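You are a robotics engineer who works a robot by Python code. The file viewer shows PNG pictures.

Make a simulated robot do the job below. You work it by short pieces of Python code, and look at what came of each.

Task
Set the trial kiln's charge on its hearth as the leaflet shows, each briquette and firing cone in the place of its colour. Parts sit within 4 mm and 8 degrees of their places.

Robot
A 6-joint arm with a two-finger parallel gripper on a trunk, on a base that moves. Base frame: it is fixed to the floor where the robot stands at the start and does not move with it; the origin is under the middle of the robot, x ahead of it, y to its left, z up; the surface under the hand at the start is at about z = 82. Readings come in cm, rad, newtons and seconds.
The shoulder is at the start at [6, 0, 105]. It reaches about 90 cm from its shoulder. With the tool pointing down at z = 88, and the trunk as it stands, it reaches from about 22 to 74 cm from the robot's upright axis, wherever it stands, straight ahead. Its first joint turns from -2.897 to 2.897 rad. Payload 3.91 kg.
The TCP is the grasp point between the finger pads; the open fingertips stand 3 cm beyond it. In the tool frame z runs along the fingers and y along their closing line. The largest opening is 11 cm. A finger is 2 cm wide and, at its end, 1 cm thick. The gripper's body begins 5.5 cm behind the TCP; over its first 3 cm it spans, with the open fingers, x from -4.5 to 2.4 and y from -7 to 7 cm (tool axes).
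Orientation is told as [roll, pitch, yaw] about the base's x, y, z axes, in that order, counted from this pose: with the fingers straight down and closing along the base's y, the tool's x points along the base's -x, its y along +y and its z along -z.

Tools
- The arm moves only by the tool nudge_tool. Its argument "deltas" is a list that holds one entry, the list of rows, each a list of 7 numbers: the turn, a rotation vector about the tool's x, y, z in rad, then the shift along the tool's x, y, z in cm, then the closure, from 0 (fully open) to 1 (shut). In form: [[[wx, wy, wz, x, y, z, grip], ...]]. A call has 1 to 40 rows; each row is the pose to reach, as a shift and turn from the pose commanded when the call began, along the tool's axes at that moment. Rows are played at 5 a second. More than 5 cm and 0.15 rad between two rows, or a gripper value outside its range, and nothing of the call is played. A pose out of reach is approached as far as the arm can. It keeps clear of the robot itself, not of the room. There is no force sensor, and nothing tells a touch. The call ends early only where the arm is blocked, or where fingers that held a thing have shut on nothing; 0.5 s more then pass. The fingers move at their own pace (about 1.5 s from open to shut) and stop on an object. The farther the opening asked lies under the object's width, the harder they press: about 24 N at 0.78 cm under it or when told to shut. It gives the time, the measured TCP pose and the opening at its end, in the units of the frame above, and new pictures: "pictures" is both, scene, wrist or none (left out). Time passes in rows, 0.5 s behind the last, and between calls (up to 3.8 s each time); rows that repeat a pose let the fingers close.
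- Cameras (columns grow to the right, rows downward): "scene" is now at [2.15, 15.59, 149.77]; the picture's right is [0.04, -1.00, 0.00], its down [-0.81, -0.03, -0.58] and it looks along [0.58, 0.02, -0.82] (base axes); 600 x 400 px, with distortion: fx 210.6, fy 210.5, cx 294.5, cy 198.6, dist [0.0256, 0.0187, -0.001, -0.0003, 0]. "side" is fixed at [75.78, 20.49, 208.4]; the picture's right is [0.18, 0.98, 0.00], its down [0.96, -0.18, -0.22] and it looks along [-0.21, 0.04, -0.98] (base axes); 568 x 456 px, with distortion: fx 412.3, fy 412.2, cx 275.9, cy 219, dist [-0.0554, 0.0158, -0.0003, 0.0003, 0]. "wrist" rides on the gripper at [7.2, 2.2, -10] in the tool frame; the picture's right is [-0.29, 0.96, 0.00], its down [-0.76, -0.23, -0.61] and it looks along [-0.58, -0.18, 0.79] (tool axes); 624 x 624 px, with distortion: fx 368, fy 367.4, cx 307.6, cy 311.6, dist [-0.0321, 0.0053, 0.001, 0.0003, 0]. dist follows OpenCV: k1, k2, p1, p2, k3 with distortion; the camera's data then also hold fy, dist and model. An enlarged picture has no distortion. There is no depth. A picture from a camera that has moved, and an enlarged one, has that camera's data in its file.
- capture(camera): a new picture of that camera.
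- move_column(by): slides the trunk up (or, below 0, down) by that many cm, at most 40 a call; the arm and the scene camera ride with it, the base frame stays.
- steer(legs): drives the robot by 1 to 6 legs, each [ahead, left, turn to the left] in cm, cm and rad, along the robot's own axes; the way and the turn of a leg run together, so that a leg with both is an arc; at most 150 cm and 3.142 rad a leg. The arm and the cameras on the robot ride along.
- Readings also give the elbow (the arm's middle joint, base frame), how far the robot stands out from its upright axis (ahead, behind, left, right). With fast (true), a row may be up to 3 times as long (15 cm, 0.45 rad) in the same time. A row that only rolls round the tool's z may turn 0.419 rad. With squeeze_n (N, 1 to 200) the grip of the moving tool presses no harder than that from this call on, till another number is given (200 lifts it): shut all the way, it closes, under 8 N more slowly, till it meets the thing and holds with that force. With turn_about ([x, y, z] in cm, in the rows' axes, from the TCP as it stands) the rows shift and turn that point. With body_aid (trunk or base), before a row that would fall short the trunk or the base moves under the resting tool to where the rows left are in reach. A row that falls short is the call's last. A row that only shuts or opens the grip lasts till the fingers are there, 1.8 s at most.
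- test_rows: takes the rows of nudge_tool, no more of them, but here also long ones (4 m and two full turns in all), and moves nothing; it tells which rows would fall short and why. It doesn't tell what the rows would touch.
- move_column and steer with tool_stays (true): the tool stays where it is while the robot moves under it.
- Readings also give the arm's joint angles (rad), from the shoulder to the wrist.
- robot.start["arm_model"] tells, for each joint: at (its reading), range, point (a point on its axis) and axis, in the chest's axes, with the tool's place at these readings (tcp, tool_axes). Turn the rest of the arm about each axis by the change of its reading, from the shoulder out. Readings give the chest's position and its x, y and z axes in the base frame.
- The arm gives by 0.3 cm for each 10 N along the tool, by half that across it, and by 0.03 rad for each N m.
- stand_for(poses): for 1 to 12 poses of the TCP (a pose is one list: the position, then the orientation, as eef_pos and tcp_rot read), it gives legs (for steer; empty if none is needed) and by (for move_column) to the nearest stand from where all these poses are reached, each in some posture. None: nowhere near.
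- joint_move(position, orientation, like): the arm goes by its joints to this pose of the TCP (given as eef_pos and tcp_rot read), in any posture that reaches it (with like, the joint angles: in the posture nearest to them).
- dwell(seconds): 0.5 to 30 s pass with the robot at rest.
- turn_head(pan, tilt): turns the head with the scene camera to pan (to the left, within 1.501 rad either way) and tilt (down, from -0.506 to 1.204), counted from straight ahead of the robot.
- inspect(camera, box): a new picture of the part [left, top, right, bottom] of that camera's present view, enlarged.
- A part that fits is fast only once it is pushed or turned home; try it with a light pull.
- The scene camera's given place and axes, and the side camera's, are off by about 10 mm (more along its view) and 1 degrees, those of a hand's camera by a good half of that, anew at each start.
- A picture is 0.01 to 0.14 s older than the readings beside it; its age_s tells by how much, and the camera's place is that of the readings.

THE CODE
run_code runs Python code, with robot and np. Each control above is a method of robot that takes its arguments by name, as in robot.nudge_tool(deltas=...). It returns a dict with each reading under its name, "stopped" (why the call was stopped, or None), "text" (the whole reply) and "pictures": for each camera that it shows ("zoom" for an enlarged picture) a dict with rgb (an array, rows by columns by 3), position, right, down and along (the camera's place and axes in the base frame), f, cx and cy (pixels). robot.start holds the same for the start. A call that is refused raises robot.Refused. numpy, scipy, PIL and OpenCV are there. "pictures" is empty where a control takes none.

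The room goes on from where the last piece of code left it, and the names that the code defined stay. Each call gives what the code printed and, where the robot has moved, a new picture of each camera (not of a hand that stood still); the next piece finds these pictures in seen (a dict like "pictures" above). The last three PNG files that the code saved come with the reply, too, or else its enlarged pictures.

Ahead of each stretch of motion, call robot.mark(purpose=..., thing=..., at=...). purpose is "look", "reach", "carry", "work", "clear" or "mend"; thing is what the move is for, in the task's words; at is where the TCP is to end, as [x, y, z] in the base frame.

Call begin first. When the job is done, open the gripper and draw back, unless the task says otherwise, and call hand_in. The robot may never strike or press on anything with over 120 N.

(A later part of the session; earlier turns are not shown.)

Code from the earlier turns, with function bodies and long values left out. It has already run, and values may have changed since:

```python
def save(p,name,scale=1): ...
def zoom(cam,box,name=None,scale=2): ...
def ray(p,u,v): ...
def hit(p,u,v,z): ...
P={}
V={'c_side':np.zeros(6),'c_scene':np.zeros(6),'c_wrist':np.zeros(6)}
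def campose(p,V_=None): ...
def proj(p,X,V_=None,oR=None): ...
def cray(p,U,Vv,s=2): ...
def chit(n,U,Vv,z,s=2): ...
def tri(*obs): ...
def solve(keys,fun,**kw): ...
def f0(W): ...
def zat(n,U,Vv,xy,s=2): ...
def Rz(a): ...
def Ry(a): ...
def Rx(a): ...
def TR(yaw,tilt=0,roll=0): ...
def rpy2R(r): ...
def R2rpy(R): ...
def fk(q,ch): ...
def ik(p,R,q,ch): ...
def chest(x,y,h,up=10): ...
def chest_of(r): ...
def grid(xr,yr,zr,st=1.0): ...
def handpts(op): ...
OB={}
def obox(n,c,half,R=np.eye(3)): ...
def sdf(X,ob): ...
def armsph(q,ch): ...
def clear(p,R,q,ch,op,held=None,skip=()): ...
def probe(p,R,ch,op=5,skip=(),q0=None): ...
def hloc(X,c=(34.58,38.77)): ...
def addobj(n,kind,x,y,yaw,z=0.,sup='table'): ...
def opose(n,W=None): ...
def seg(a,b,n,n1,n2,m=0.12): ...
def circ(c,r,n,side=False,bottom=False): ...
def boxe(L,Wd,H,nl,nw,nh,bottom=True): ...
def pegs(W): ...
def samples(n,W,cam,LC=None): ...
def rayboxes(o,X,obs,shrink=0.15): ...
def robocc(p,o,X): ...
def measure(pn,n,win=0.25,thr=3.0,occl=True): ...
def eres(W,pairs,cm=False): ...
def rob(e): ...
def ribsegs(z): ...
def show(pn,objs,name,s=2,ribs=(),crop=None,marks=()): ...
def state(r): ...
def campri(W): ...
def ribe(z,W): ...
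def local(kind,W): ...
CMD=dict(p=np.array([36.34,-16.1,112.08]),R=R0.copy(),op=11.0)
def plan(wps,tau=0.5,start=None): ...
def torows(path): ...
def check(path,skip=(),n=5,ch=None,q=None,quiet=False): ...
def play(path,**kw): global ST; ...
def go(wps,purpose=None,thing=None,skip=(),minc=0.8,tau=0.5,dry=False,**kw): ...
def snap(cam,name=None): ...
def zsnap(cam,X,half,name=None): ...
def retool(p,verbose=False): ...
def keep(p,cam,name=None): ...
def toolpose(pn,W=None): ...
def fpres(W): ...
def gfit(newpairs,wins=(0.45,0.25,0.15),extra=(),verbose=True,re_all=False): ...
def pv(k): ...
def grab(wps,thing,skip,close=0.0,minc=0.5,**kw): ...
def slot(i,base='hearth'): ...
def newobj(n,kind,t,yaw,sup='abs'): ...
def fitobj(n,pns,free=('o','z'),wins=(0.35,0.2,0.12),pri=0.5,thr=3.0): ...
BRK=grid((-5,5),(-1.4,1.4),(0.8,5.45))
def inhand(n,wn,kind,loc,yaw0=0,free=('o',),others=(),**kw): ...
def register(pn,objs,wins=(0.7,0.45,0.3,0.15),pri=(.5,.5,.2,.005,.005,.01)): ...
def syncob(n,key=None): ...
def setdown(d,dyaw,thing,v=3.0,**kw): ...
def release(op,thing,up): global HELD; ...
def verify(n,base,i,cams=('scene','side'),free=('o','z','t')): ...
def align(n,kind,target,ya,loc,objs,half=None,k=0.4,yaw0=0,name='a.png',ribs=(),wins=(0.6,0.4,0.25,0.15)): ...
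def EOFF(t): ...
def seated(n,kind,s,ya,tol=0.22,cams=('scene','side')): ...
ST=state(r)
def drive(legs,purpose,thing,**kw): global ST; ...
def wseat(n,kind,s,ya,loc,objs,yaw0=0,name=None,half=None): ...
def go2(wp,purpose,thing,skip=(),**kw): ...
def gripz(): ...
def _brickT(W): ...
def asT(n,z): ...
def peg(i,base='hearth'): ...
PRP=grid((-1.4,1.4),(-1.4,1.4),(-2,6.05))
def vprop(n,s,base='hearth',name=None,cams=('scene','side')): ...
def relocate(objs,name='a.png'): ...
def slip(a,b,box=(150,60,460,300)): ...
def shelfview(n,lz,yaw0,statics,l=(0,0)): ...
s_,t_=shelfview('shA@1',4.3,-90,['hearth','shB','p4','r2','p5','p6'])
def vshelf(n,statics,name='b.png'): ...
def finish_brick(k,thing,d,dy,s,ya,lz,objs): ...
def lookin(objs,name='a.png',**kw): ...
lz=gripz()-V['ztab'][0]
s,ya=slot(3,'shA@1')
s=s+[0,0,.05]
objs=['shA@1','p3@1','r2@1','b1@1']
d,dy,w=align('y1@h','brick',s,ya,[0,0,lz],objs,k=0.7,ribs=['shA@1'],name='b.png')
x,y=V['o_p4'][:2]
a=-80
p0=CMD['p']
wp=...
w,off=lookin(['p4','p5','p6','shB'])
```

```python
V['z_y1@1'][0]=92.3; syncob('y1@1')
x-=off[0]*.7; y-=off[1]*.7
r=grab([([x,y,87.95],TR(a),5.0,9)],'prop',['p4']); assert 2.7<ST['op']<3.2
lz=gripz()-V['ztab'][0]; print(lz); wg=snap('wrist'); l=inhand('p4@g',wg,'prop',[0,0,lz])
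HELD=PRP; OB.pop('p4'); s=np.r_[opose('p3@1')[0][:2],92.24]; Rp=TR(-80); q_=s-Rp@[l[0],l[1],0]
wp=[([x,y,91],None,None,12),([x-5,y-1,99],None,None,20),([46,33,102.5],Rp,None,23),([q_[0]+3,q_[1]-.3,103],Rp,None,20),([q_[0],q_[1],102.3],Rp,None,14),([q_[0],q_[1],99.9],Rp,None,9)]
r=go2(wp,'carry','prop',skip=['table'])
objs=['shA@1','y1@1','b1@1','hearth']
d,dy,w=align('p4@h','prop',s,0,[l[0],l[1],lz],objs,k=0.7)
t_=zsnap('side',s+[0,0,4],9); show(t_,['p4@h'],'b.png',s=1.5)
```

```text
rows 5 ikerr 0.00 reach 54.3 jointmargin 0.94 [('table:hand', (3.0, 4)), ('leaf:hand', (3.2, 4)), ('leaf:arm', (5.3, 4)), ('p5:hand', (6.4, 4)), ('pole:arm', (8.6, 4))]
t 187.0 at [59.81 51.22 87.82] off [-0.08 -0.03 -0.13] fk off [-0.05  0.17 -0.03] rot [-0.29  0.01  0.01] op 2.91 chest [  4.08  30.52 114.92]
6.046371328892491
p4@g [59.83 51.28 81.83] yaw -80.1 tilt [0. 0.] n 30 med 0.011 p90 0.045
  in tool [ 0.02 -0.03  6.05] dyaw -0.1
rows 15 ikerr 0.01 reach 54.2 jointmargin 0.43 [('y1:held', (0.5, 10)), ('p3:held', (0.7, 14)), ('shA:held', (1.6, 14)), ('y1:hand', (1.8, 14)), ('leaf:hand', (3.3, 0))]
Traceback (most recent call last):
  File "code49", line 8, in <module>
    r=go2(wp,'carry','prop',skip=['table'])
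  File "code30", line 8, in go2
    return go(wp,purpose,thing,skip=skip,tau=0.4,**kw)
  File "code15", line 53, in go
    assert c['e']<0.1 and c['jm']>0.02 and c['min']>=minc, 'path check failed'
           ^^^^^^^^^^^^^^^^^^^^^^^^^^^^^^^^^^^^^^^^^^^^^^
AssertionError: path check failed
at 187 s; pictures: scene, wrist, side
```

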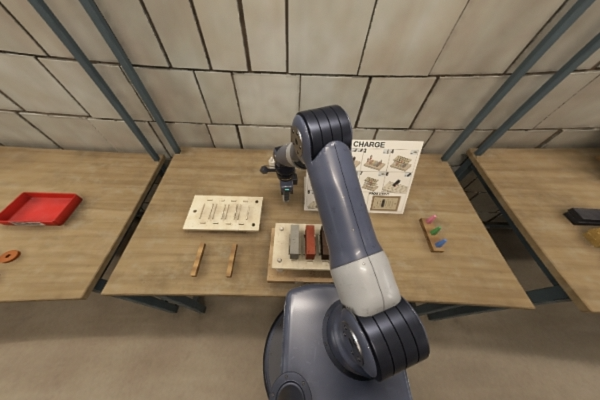

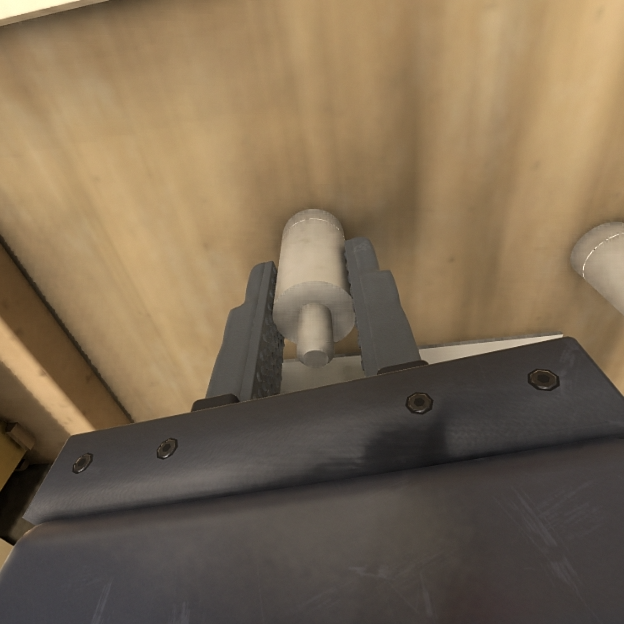

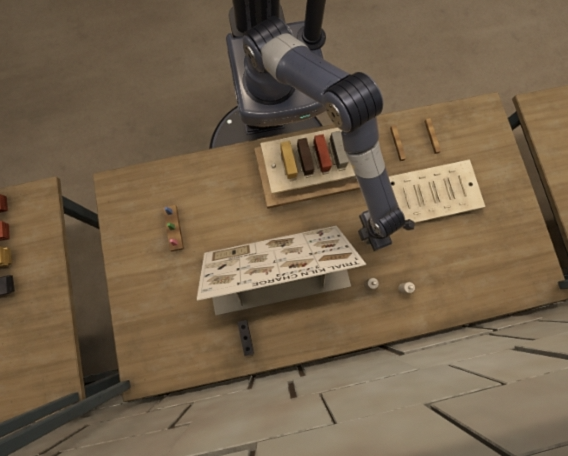

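```python
wp=[([x,y,91],None,None,12),([x-5,y-2,100],None,None,20),([44,35,105.5],Rp,None,23),([q_[0],q_[1],105],Rp,None,20),([q_[0],q_[1],99.9],Rp,None,10)]
r=go2(wp,'carry','prop',skip=['table'],minc=0.6)
objs=['shA@1','y1@1','b1@1','hearth']
d,dy,w=align('p4@h','prop',s,0,[l[0],l[1],lz],objs,k=0.7)
t_=zsnap('side',s+[0,0,4],9); show(t_,['p4@h'],'b.png',s=1.5)
```

```text
rows 16 ikerr 0.01 reach 54.2 jointmargin 0.43 [('p3:held', (0.7, 15)), ('y1:held', (1.5, 13)), ('shA:held', (1.6, 15)), ('y1:hand', (1.8, 15)), ('b1:held', (2.5, 9))]
t 191.1 at [ 35.24  26.89 100.07] off [0.12 0.04 0.17] fk off [0.07 0.06 0.16] rot [-0.1   0.22 -0.1 ] op 2.9 chest [  3.85  30.32 114.92]
reg e_wrist69 [0.33 0.02 0.07] [-0.01  0.47 -0.11] n 57 med 0.015 p90 0.033
p4@h [35.39 26.88 94.02] yaw -79.9 tilt [0. 0.] n 33 med 0.016 p90 0.046
  in tool [0.01 0.   6.05] dyaw 0.2
  to go [-0.3  -0.   -1.78] dyaw 0.0 lag [0.15 0.01 0.12]
at 191 s; pictures: scene, wrist, side, a.png, b.png
```

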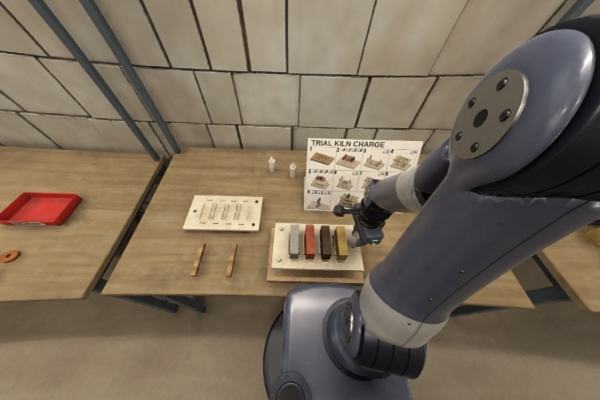

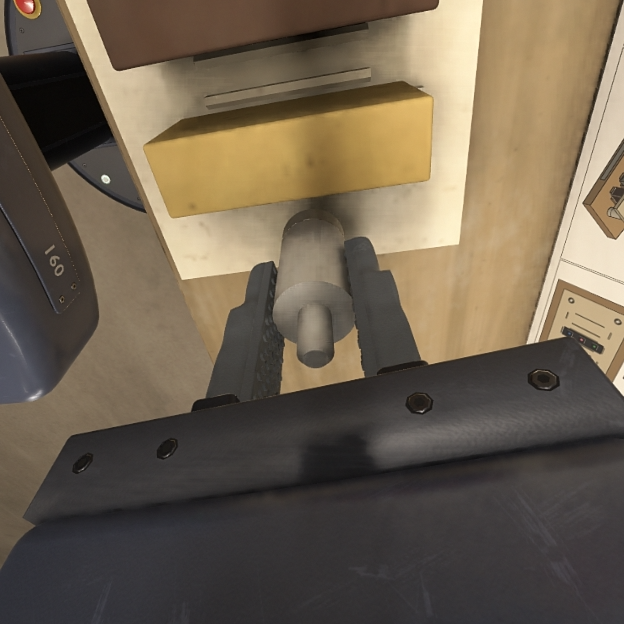

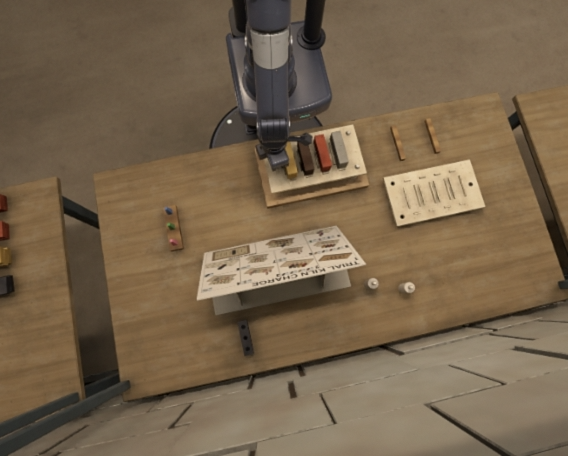

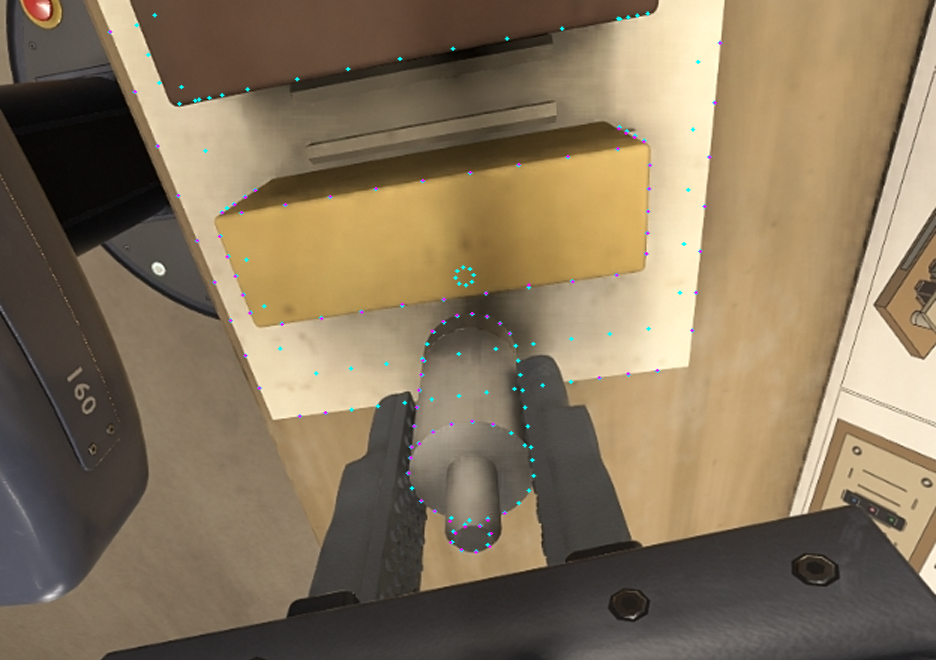

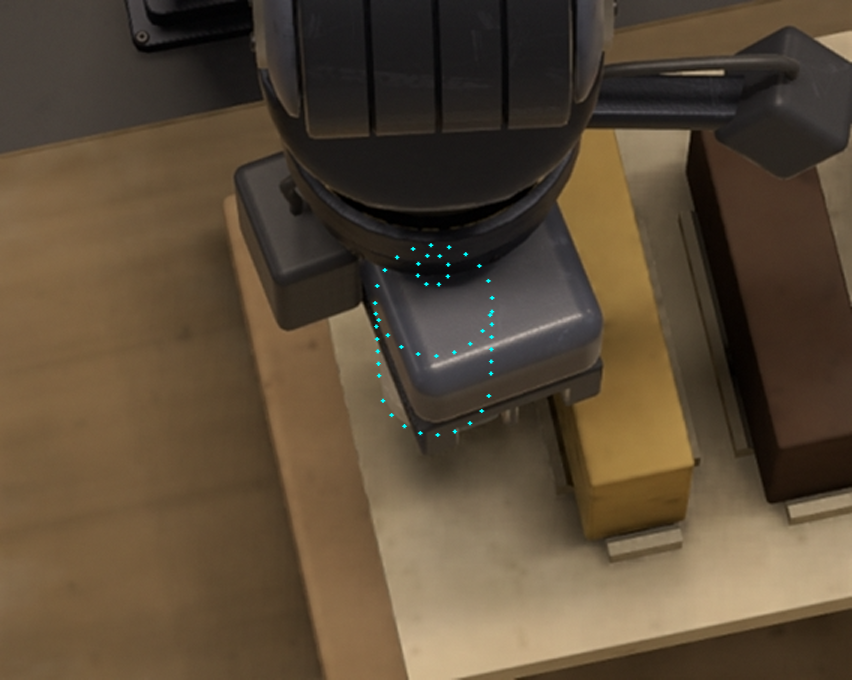

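```python
V[P[w]['pose']][:]=0; register(w,['shA@1'],wins=(.4,.2,.15),pri=(.3,.3,.15,.002,.002,.004)); inhand('p4@h',w,'prop',[l[0],l[1],lz]); print(s-opose('p4@h')[0])
s_=zsnap('scene',s+[0,4,3],11); s2=zsnap('scene',[45,65,85],30); register([s_,s2],['hearth','shB','p5','p6','shA@1'],wins=(.3,.15),pri=(.15,.15,.1,.002,.002,.002))
show(s_,['p4@h','y1@1'],'b.png',s=2,marks=[[s+[0,0,.9]]])
```

```text
reg e_wrist69 [0.13 0.01 0.09] [-0.    0.    0.02] n 21 med 0.003 p90 0.005
p4@h [35.31 26.86 94.02] yaw -80.0 tilt [0. 0.] n 32 med 0.013 p90 0.040
  in tool [ 0.01 -0.03  6.05] dyaw -0.0
[-0.23  0.01 -1.78]
reg e_scene69 [ 0.06 -0.02  0.03] [-0.05  0.07 -0.02] n 254 med 0.015 p90 0.055
at 191 s; pictures: b.png
```

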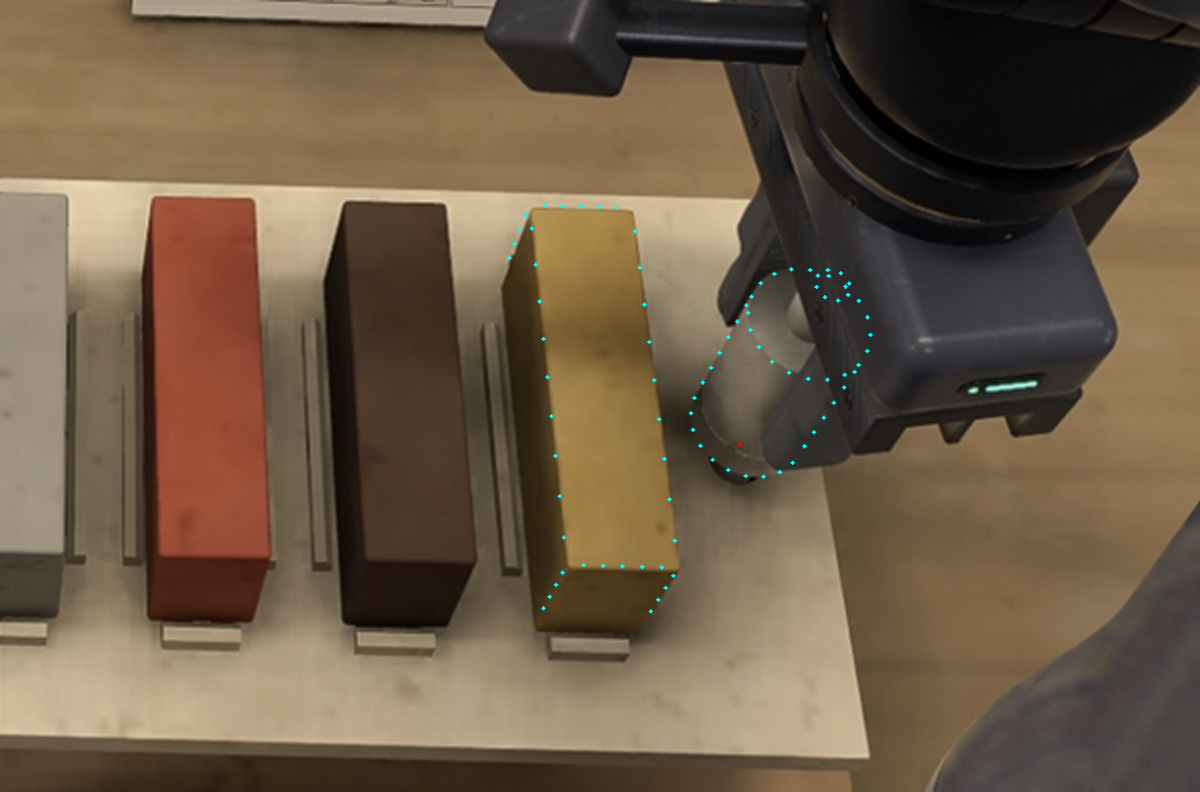

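```python
r=setdown([-0.17,0,-1.85],0,'prop',v=2.5)
e,w=wseat('p4@1','prop',s,0,[l[0],l[1],lz],['shA@1']); assert np.abs(e[:2]).max()<0.2 and abs(e[2])<0.25
release(4.6,'prop',8); V['z_p4@1'][0]=92.25; V['o_p4@1'][2]=np.radians(-80); syncob('p4@1')
p0=CMD['p']; r=go([(p0+[0,0,8],None,5.2,14)],minc=0.5,tau=0.4)
r=drive([[1.0,24.5,0]],'reach','prop')
w=relocate(['shA@1','g1@1','r2@1','shB','hearth','p1@1','p2@1'])
```

```text
t 192.3 at [34.95 26.92 98.22] off [-0.    0.07  0.17] fk off [0.   0.02 0.28] rot [-0.19  0.08 -0.1 ] op 2.9 chest [  3.82  30.32 114.93]
reg e_wrist70 [0.16 0.03 0.11] [-0.07  0.11  0.02] n 21 med 0.007 p90 0.015
p4@1 [35.09 26.88 92.26] yaw -80.0 tilt [0. 0.] n 25 med 0.014 p90 0.038
  in tool [ 0.01 -0.03  6.05] dyaw -0.1
  to go [-0.01 -0.   -0.02] dyaw 0.0 lag [0.08 0.05 0.21]
t 193.1 at [35.03 26.93 98.13] off [0.08 0.08 0.08] fk off [-0.02  0.08  0.09] rot [-0.08  0.1  -0.1 ] op 4.6 chest [  3.84  30.32 114.91]
rows 5 ikerr 0.00 reach 27.9 jointmargin 0.43 [('p4:hand', (0.8, 0)), ('y1:hand', (1.6, 0)), ('p3:hand', (2.9, 0)), ('shA:hand', (3.7, 0)), ('b2:hand', (6.6, 0))]
t 194.5 at [ 35.03  26.87 106.02] off [ 0.08  0.02 -0.03] fk off [ 0.04  0.1  -0.01] rot [-0.19  0.08 -0.1 ] op 5.22 chest [  3.82  30.33 114.92]
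time_s: 196.6
eef_pos: [35.97, 51.52, 106.03]
tcp_rot: [-0.003, -0.002, -1.395]
opening: 5.22
joint angles: [0.136, 0.154, 0.0, 2.154, -0.002, 0.836, 1.265]
elbow: [13.51, 54.64, 151.33]
trunk travel left (down, up): [-58.9, 0.1]
robot x, y, heading: [4.94, 54.82, 0.009]
stands out: [37.1, 29.6, 29.6, 29.6]
chest position: [4.9, 54.85, 114.94]
chest axes: [[1.0, 0.0065, -0.0002], [-0.0065, 1.0, -0.0005], [0.0001, 0.0005, 1.0]]
head pan, tilt: [0.035, 0.953]
off [-0.18 -0.09 -0.02] [-0.14  0.15 -0.33] stopped None
cam [-0.07 -0.12  0.03] [-0.15  0.15 -0.08] eef [-0.18 -0.09 -0.02] [-0.14  0.15 -0.33] fk [-0.06 -0.06  0.03] [-0.09  0.15 -0.21]
reg e_wrist73 [ 0.13 -0.06 -0.08] [-0.12  0.06 -0.12] n 92 med 0.014 p90 0.037
tool [ 36.17  51.46 105.99] [ 0.02 -0.15 -0.06] [-0.25  0.21 -0.33]
at 197 s; pictures: scene, wrist, side, a.png
```

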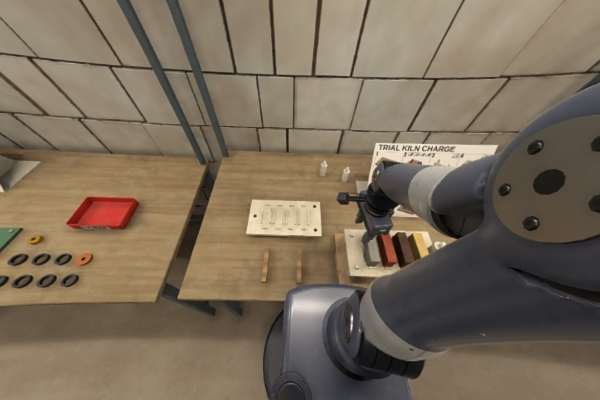

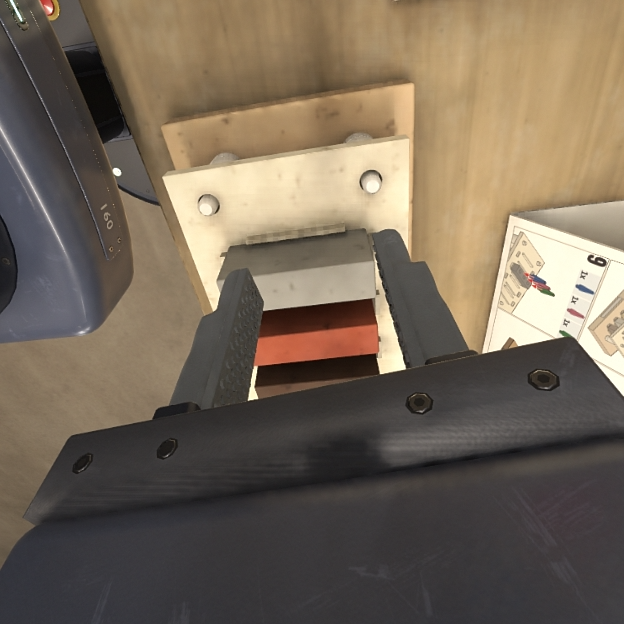

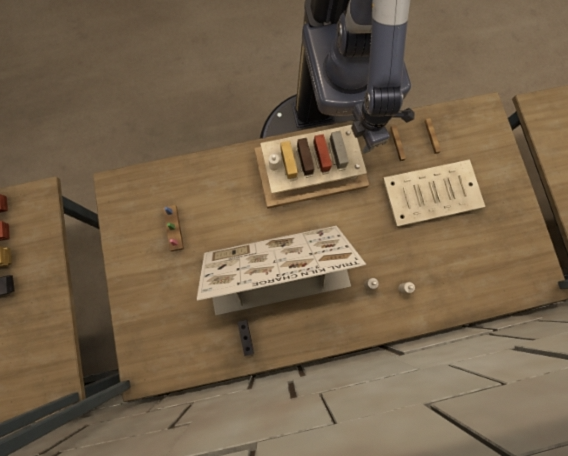

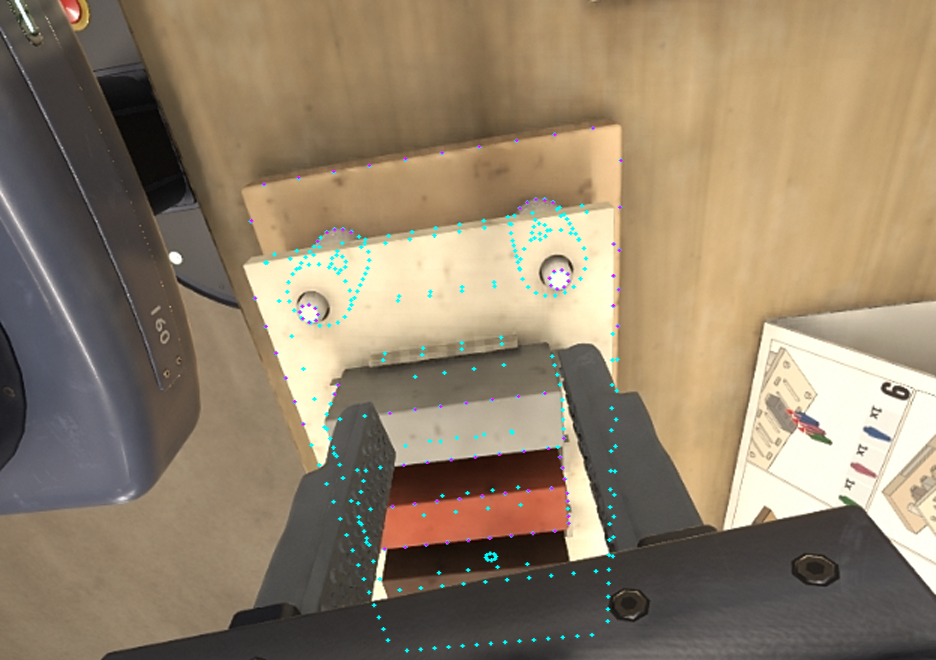

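```python
CMD['p']+=[-.1,-.12,0]; CMD['R']=Rz(np.radians(-.2))@CMD['R']
def trow(poses): print(robot.test_rows(deltas=[torows([(np.array(p,float),R,5) for p,R in poses])])['text'])
trow([([28.96,51.03,103],TR(-88)),([28.96,51.03,98.2],TR(-88))])
trow([([28.96,51.4,103],TR(-88,15)),([28.96,51.4,98.2],TR(-88,15))])
trow([([60,58,100],TR(-80)),([77.38,59.18,96],TR(-80)),([77.38,59.18,87.9],TR(-80))])
trow([([60,58,100],TR(-80,15)),([74.2,55,96],TR(-80,15)),([74.2,49.4,87.9],TR(-80,15))])
ch=ST['ch']
probe([28.96,51.03,98.2],TR(-88),ch,4.6); probe([28.96,51.4,98.2],TR(-88,15),ch,4.6); probe([77.38,59.18,87.9],TR(-80),ch,skip=['p6'])
for z in (87.9,93,98): probe([74.2,49.4,z],TR(-80,15),ch,skip=['p5','p6']); probe([74.2,49,z],TR(-80),ch,skip=['p5','p6'])
```

```text
every row is in reach
every row is in reach
every row is in reach
every row is in reach
[28.96 51.03 98.2 ] d=18.8 e=0.00 [0.22 0.29 0.   2.43 0.   0.41 1.33] [('g1:hand', 2.2), ('p2:hand', 2.2), ('plat:hand', 2.6), ('shA:hand', 3.0)]
[28.96 51.4  98.2 ] d=18.2 e=0.00 [-0.1   0.32  0.    2.45 -0.62  0.46  2.21] [('g1:hand', 1.9), ('p2:hand', 2.1), ('plat:hand', 2.6), ('shA:hand', 2.8)]
[77.38 59.18 87.9 ] d=66.9 e=0.00 [-0.06  1.46  0.    0.44  0.    1.24  1.46] [('table:hand', 2.9), ('p5:hand', 6.3), ('wall:hand', 8.4), ('pole:arm', 8.6)]
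[74.2 49.4 87.9] d=62.8 e=0.00 [ 0.01  1.32  0.    0.76 -0.3   1.03  1.54] [('table:hand', 2.7), ('leaf:hand', 5.6), ('leaf:arm', 6.0), ('pole:arm', 8.6)]
[74.2 49.  87.9] d=63.9 e=0.01 [0.1  1.35 0.   0.68 0.   1.11 1.3 ] [('leaf:arm', 1.5), ('table:hand', 2.9), ('leaf:hand', 3.1), ('leafback:hand', 8.4)]
[74.2 49.4 93. ] d=62.4 e=0.00 [ 0.01  1.23  0.    0.78 -0.29  1.1   1.52] [('leaf:hand', 4.5), ('leaf:arm', 6.4), ('table:hand', 7.8), ('pole:arm', 8.6)]
[74.2 49.  93. ] d=63.6 e=0.00 [0.1  1.26 0.   0.71 0.   1.18 1.3 ] [('leaf:hand', 1.9), ('leaf:arm', 3.1), ('table:hand', 8.0), ('pole:arm', 8.6)]
[74.2 49.4 98. ] d=62.4 e=0.00 [ 0.01  1.15  0.    0.78 -0.28  1.18  1.5 ] [('leaf:hand', 3.8), ('leaf:arm', 6.8), ('pole:arm', 8.6), ('leafback:hand', 11.8)]
[74.2 49.  98. ] d=63.7 e=0.00 [0.1  1.18 0.   0.7  0.   1.26 1.3 ] [('leaf:hand', 1.9), ('leaf:arm', 4.1), ('pole:arm', 8.6), ('wall:hand', 11.9)]
at 197 s; pictures: scene, wrist, side
```

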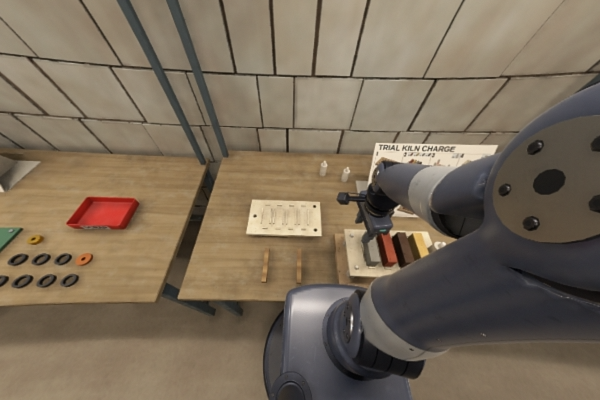

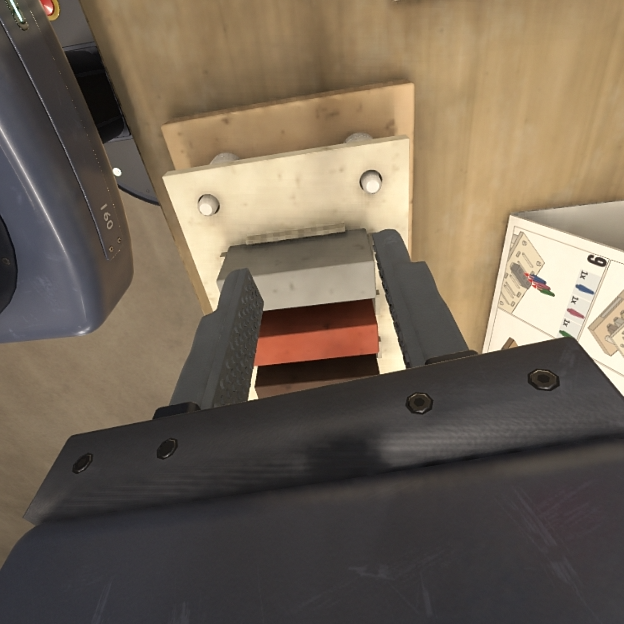

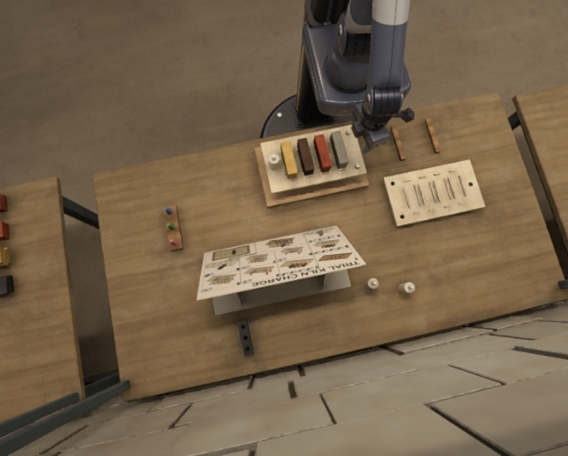

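```python
x,y=V['o_p6'][:2]; a=-85
wp=[([x-5,y-.5,98.5],TR(a),5.5,23),([x,y,96],TR(a),5.5,18),([x,y,93],TR(a),5.5,12)]
r=go2(wp,'reach','prop',minc=0.5)
w,off=lookin(['p5','p6'],pri=(.3,.3,.1,.002,.002,.003),name=None); assert np.abs(off).max()<0.4
pns=vprop('p4@1',np.r_[peg(2)[:2],92.24],base='shA@1',name='b.png')
x-=off[0]*.8; y-=off[1]*.8
r=grab([([x,y,88.0],TR(a),5.0,9)],'prop',['p6']); assert 2.7<ST['op']<3.2
lz=gripz()-.05-V['ztab'][0]; print(lz); wg=snap('wrist'); l=inhand('p6@g',wg,'prop',[0,0,lz])
HELD=PRP; OB.pop('p6'); s=np.r_[opose('p2@1')[0][:2],92.24]; Rp=TR(-88); q_=s-Rp@[l[0],l[1],0]
wp=[([x,y,91],None,None,12),([x-6,y,99],None,None,20),([38,55,103],Rp,None,23),([q_[0]+.5,q_[1]+.5,103],Rp,None,18),([q_[0],q_[1],102],Rp,None,12),([q_[0],q_[1],99.9],Rp,None,8)]
r=go2(wp,'carry','prop',skip=['table'],minc=0.6)
objs=['shA@1','g1@1','hearth','p1@1']
d,dy,w=align('p6@h','prop',s,0,[l[0],l[1],lz],objs,k=0.7)
```

```text
rows 13 ikerr 0.01 reach 66.6 jointmargin 0.44 [('p6:hand', (1.2, 12)), ('g1:hand', (5.8, 1)), ('p5:hand', (7.5, 12)), ('p1:hand', (8.0, 2)), ('table:hand', (8.0, 12))]
t 200.1 at [77.12 59.3  92.88] off [-0.26  0.12 -0.12] fk off [-0.25  0.03 -0.19] rot [-0.2   0.27  0.26] op 5.5 chest [  4.97  54.79 114.95]
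reg e_wrist74 [ 0.    0.01 -0.1 ] [-0.07 -0.01  0.06] n 60 med 0.007 p90 0.042
hand off [-0.12  0.03 -0.25]
reg e_scene74 [ 0.   -0.03  0.01] [-0.02 -0.01 -0.04] n 14 med 0.003 p90 0.005
p4@1 [35.09 26.94 92.3 ] yaw -79.9 tilt [0.08 0.13] n 77 med 0.016 p90 0.034
  from its place [0.02 0.12 0.06]
rows 5 ikerr 0.00 reach 67.0 jointmargin 0.41 [('table:hand', (3.0, 4)), ('p5:hand', (6.5, 4)), ('wall:hand', (8.5, 4)), ('pole:arm', (8.6, 4)), ('p5:arm', (10.9, 4))]
t 202.1 at [77.51 59.32 87.79] off [ 0.03  0.16 -0.21] fk off [-0.1   0.16 -0.08] rot [-0.41  0.08 -0.2 ] op 2.97 chest [  4.98  54.79 114.95]
6.0011846442069725
p6@g [77.43 59.18 81.86] yaw -85.4 tilt [0. 0.] n 25 med 0.008 p90 0.028
  in tool [ 0.   -0.02  6.  ] dyaw -0.2
rows 18 ikerr 0.01 reach 66.9 jointmargin 0.23 [('p2:held', (0.8, 17)), ('shA:held', (1.6, 17)), ('g1:held', (1.8, 16)), ('g1:hand', (2.3, 17)), ('plat:hand', (3.5, 17))]
t 206.8 at [28.91 50.93 99.8 ] off [-0.07 -0.1  -0.1 ] fk off [-0.17 -0.1  -0.21] rot [ 0.05  0.23 -0.18] op 2.97 chest [  4.83  54.75 114.72]
reg e_wrist76 [0.11 0.01 0.03] [-0.18  0.12  0.03] n 55 med 0.011 p90 0.044
p6@h [28.99 50.91 93.86] yaw -88.2 tilt [0. 0.] n 31 med 0.016 p90 0.045
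  in tool [-0.02 -0.02  6.  ] dyaw -0.1
  to go [-0.03  0.12 -1.62] dyaw 0.0 lag [-0.04 -0.09 -0.15]
at 207 s; pictures: scene, wrist, side, b.png, a.png
```

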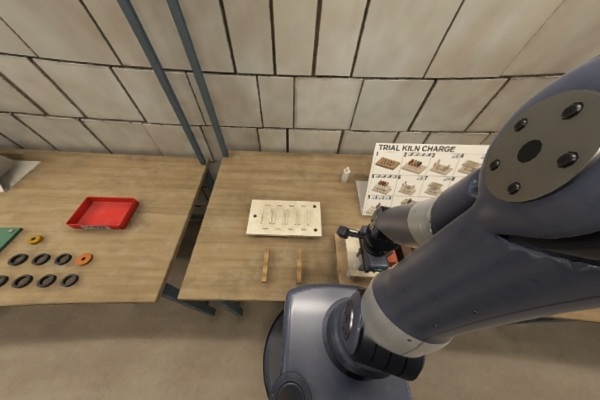

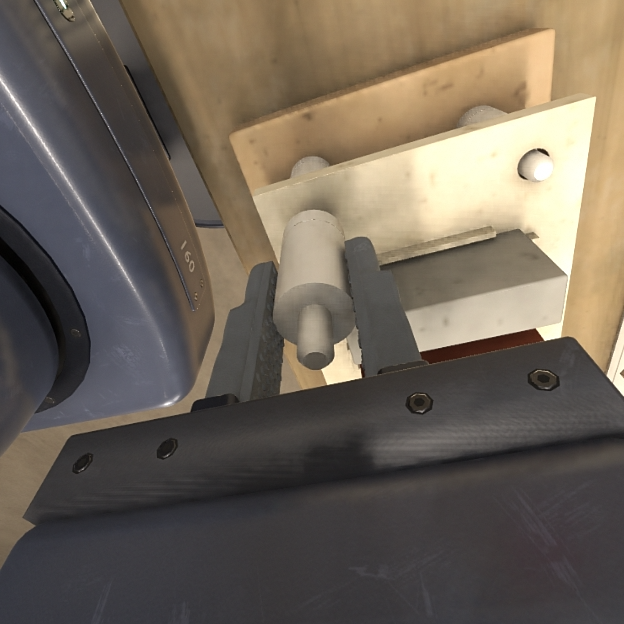

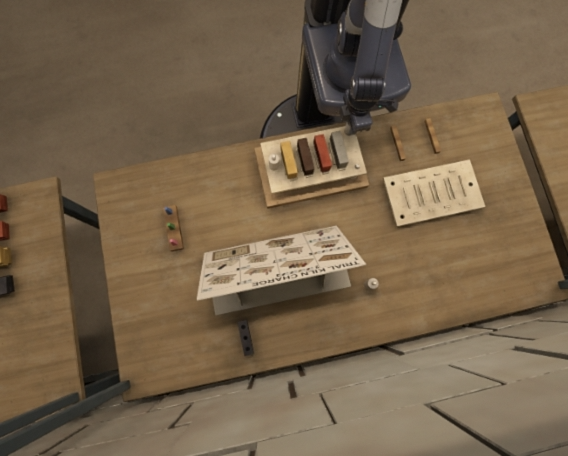

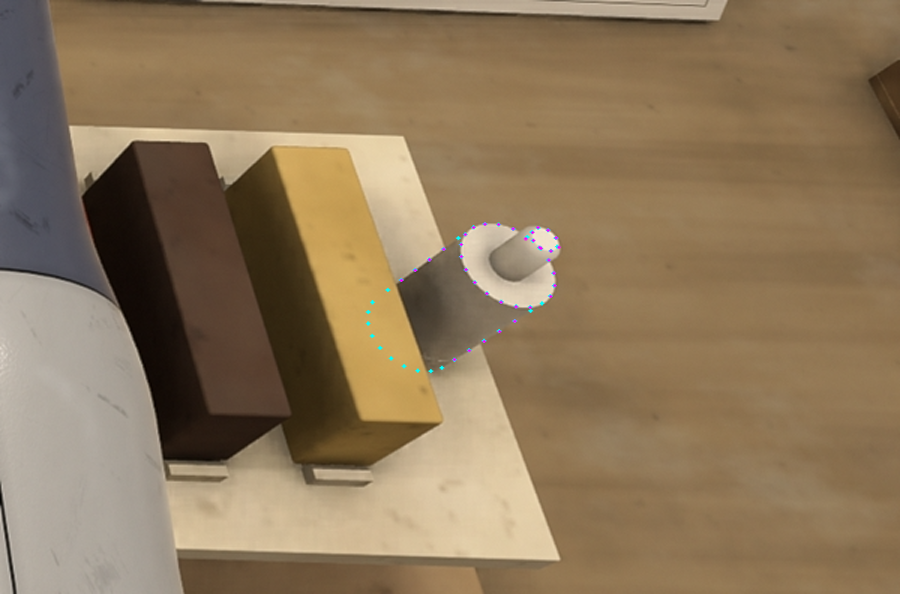

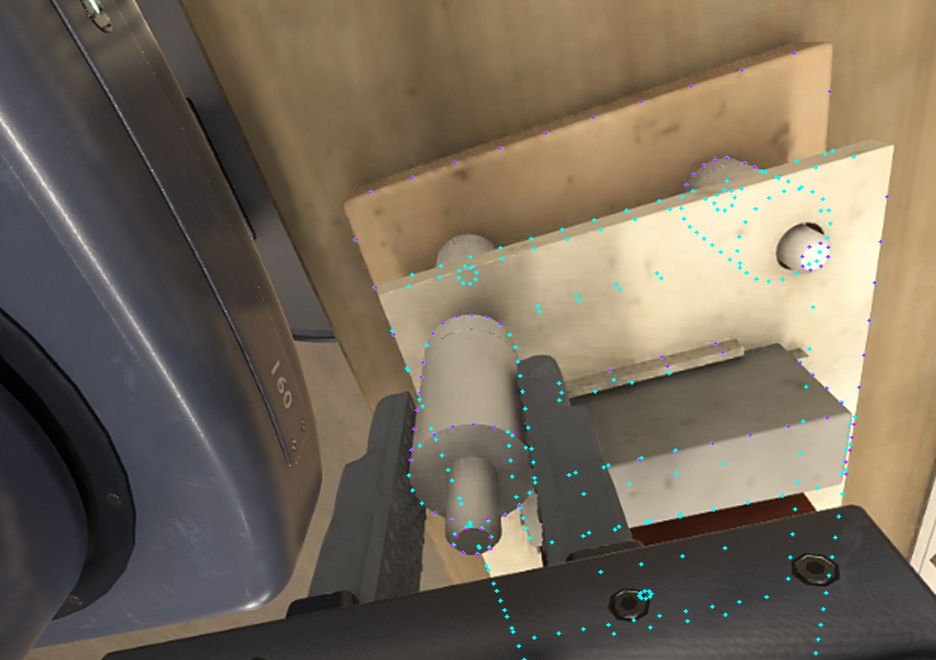

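```python
r=setdown([d[0],d[1],-1.72],0,'prop',v=2.5)
e,w=wseat('p6@1','prop',s,0,[l[0],l[1],lz],objs); assert np.abs(e[:2]).max()<0.2 and abs(e[2])<0.25
release(4.6,'prop',8); V['z_p6@1'][0]=92.27; V['o_p6@1'][2]=np.radians(-88); syncob('p6@1')
CMD['p']+=[0,0,-.12]
Rg=TR(-85,11); g=np.r_[V['o_p5'][:2],86.5]-Rg@[0,0,1.5]; p0=CMD['p']
wp=[(p0+[0,0,7.3],None,None,15),(p0+[4,1,8],None,5,22),([60,57,101],Rg,5.5,23),(g+[-1,4,9.5],Rg,5.5,20),(g+[0,0,7.5],Rg,5.5,14),(g+[0,0,5],Rg,5.5,10)]
r=go2(wp,'reach','prop',minc=0.5)
w,off=lookin(['p5'],pri=(.3,.3,.1,.002,.002,.003)); 
pns=vprop('p6@1',np.r_[peg(1)[:2],92.24],base='shA@1',name='b.png')
```

```text
t 208.0 at [28.9  51.13 98.17] off [-0.04  0.   -0.01] fk off [-0.08 -0.09 -0.1 ] rot [ 0.05  0.35 -0.18] op 2.97 chest [  4.83  54.75 114.72]
reg e_wrist77 [ 0.17  0.03 -0.01] [-0.23  0.22 -0.  ] n 52 med 0.012 p90 0.027
p6@1 [28.96 51.01 92.26] yaw -88.1 tilt [0. 0.] n 25 med 0.012 p90 0.034
  in tool [-0.02 -0.01  6.  ] dyaw -0.0
  to go [-0.01  0.02 -0.02] dyaw 0.0 lag [-0.06 -0.09  0.08]
t 208.8 at [28.8  51.14 98.13] off [-0.14  0.01 -0.05] fk off [-0.08 -0.07 -0.24] rot [ 0.05  0.35 -0.18] op 4.65 chest [  4.84  54.75 114.71]
rows 18 ikerr 0.00 reach 63.1 jointmargin 0.23 [('p6:hand', (0.7, 2)), ('p5:hand', (1.3, 17)), ('g1:hand', (2.4, 0)), ('plat:hand', (2.7, 0)), ('p2:hand', (3.1, 0))]
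t 213.5 at [74.1  49.39 93.08] off [-0.1   0.13  0.11] fk off [0.08 0.01 0.16] rot [-0.13  0.16 -0.12] op 5.52 chest [  5.15  54.76 114.93]
reg e_wrist79 [-0.06  0.03 -0.07] [-0.01 -0.01 -0.  ] n 45 med 0.011 p90 0.066
hand off [-0.07  0.05 -0.03]
numpy/_core/fromnumeric.py:3860: RuntimeWarning: Mean of empty slice.
  return _methods._mean(a, axis=axis, dtype=dtype,
numpy/_core/_methods.py:144: RuntimeWarning: invalid value encountered in scalar divide
  ret = ret.dtype.type(ret / rcount)
Traceback (most recent call last):
  File "code55", line 10, in <module>
    pns=vprop('p6@1',np.r_[peg(1)[:2],92.24],base='shA@1',name='b.png')
  File "code35", line 10, in vprop
    if P[pn]['cam']=='scene': register(pn,[base],wins=(.4,.25,.15),pri=(.2,.2,.15,.002,.002,.003))
                              ~~~~~~~~^^^^^^^^^^^^^^^^^^^^^^^^^^^^^^^^^^^^^^^^^^^^^^^^^^^^^^^^^^^^
  File "code19", line 8, in register
    e=eres(V,prs,True); print('reg',k,V[k][:3],np.degrees(V[k][3:]),'n',len(e),'med %.3f p90 %.3f'%(np.median(np.abs(e)),np.percentile(np.abs(e),90)))
                                                                                                                         ~~~~~~~~~~~~~^^^^^^^^^^^^^^
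IndexError: index -1 is out of bounds for axis 0 with size 0
at 214 s; pictures: scene, wrist, side, a.png
```

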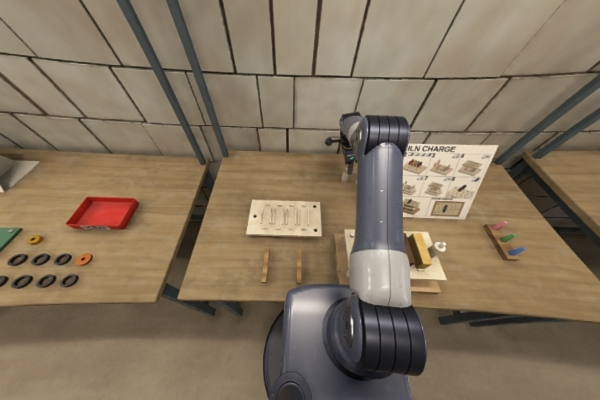

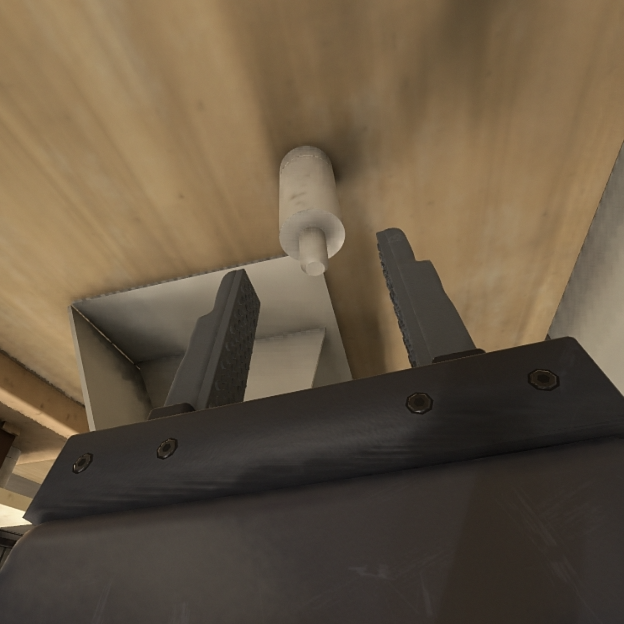

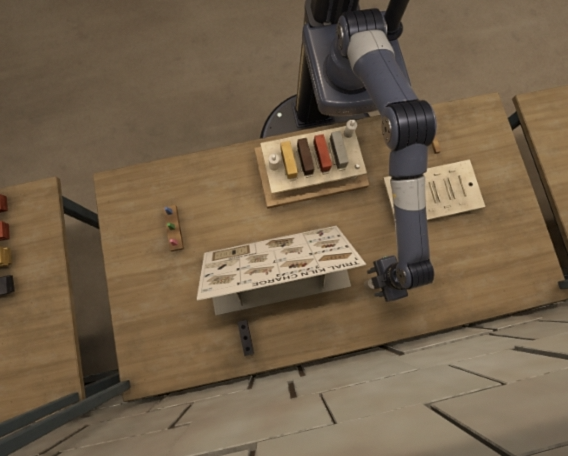

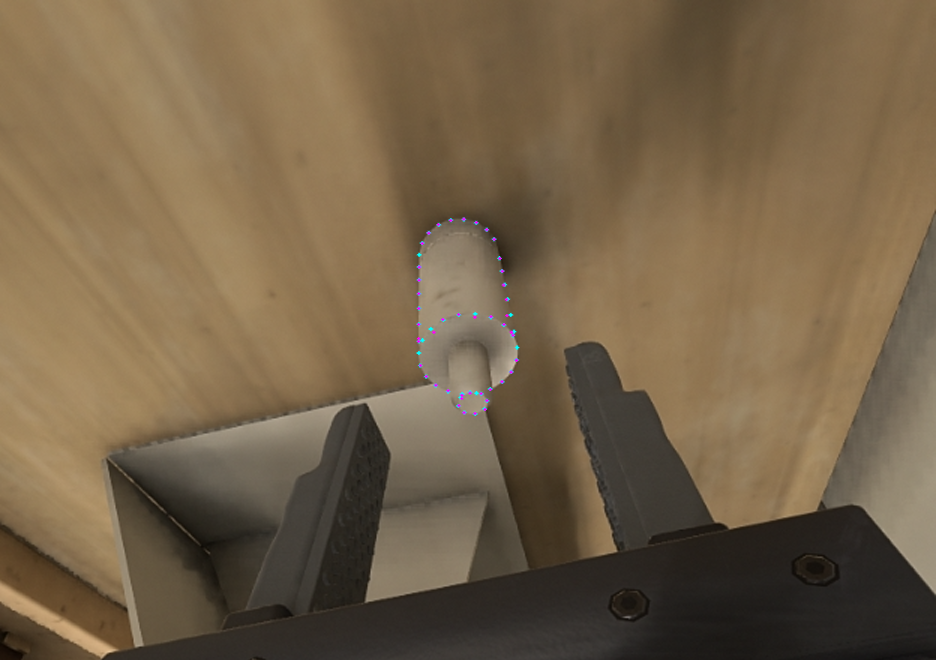

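```python
_reg=register
def register(*a,**k):
    try: _reg(*a,**k)
    except IndexError: print('nothing to register on')
g=g-np.r_[off[:2]*.8,0]
r=grab([(g,Rg,5.0,9)],'prop',['p5']); assert 2.7<ST['op']<3.2
wg=snap('wrist'); t,R=toolpose(wg); l=inhand('p5@g',wg,'prop',R.T@(opose('p5')[0]-t))
HELD=(grid((-1.4,1.4),(-1.4,1.4),(0,8.2))+opose('p5')[0]-t)@R; OB.pop('p5'); s=np.r_[opose('p1@1')[0][:2],92.24]; q_=s-Rg@l
wp=[(g+[0,0,3],None,None,12),(g+[-2,6,9],None,None,20),([56,58,101],None,None,23),(q_+[1,1,5],None,None,22),(q_+[0,0,4],None,None,12),(q_+[0,0,1.6],None,None,8)]
r=go2(wp,'carry','prop',skip=['table'],minc=0.6)
objs=['shA@1','g1@1','hearth','shB']
d,dy,w=align('p5@h','prop',s,0,l,objs,k=0.7,half=[2,1.4,4.1])
fitobj('p5@h',[w],('o','t')); print(s-opose('p5@h')[0])
```

```text
rows 5 ikerr 0.00 reach 63.2 jointmargin 0.70 [('table:hand', (2.8, 4)), ('leaf:hand', (4.5, 0)), ('leaf:arm', (4.8, 4)), ('pole:arm', (8.6, 4)), ('leafback:hand', (10.3, 4))]
t 215.6 at [74.2  49.21 88.11] off [-0.06 -0.01  0.14] fk off [0.09 0.06 0.11] rot [-0.25  0.2   0.1 ] op 2.92 chest [  5.15  54.77 114.93]
p5@g [74.23 48.96 81.88] yaw -102.7 tilt [0. 0.] n 30 med 0.008 p90 0.023
  in tool [0.89 0.   6.03] dyaw -17.9
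rows 15 ikerr 0.01 reach 63.1 jointmargin 0.53 [('p1:held', (0.7, 14)), ('shA:held', (1.6, 14)), ('g1:hand', (1.7, 14)), ('g1:held', (1.8, 14)), ('p1:hand', (3.7, 14))]
t 219.6 at [ 39.8   51.59 100.14] off [-0.07  0.09  0.21] fk off [-0.09  0.06  0.27] rot [-0.26  0.32 -0.04] op 2.92 chest [  4.85  54.8  114.98]
reg e_wrist81 [ 0.01 -0.01  0.03] [ 0.04 -0.17 -0.08] n 58 med 0.016 p90 0.038
p5@h [39.86 51.24 93.99] yaw -90.4 tilt [0. 0.] n 28 med 0.007 p90 0.018
  in tool [ 0.9  -0.    6.03] dyaw -5.4
  to go [ 0.03 -0.01 -1.75] dyaw 0.0 lag [-0.04  0.05  0.19]
p5@h [39.86 51.23 93.99] yaw -85.4 tilt [0.   0.09] n 27 med 0.007 p90 0.017
[ 0.03 -0.01 -1.75]
at 220 s; pictures: scene, wrist, side, a.png
```

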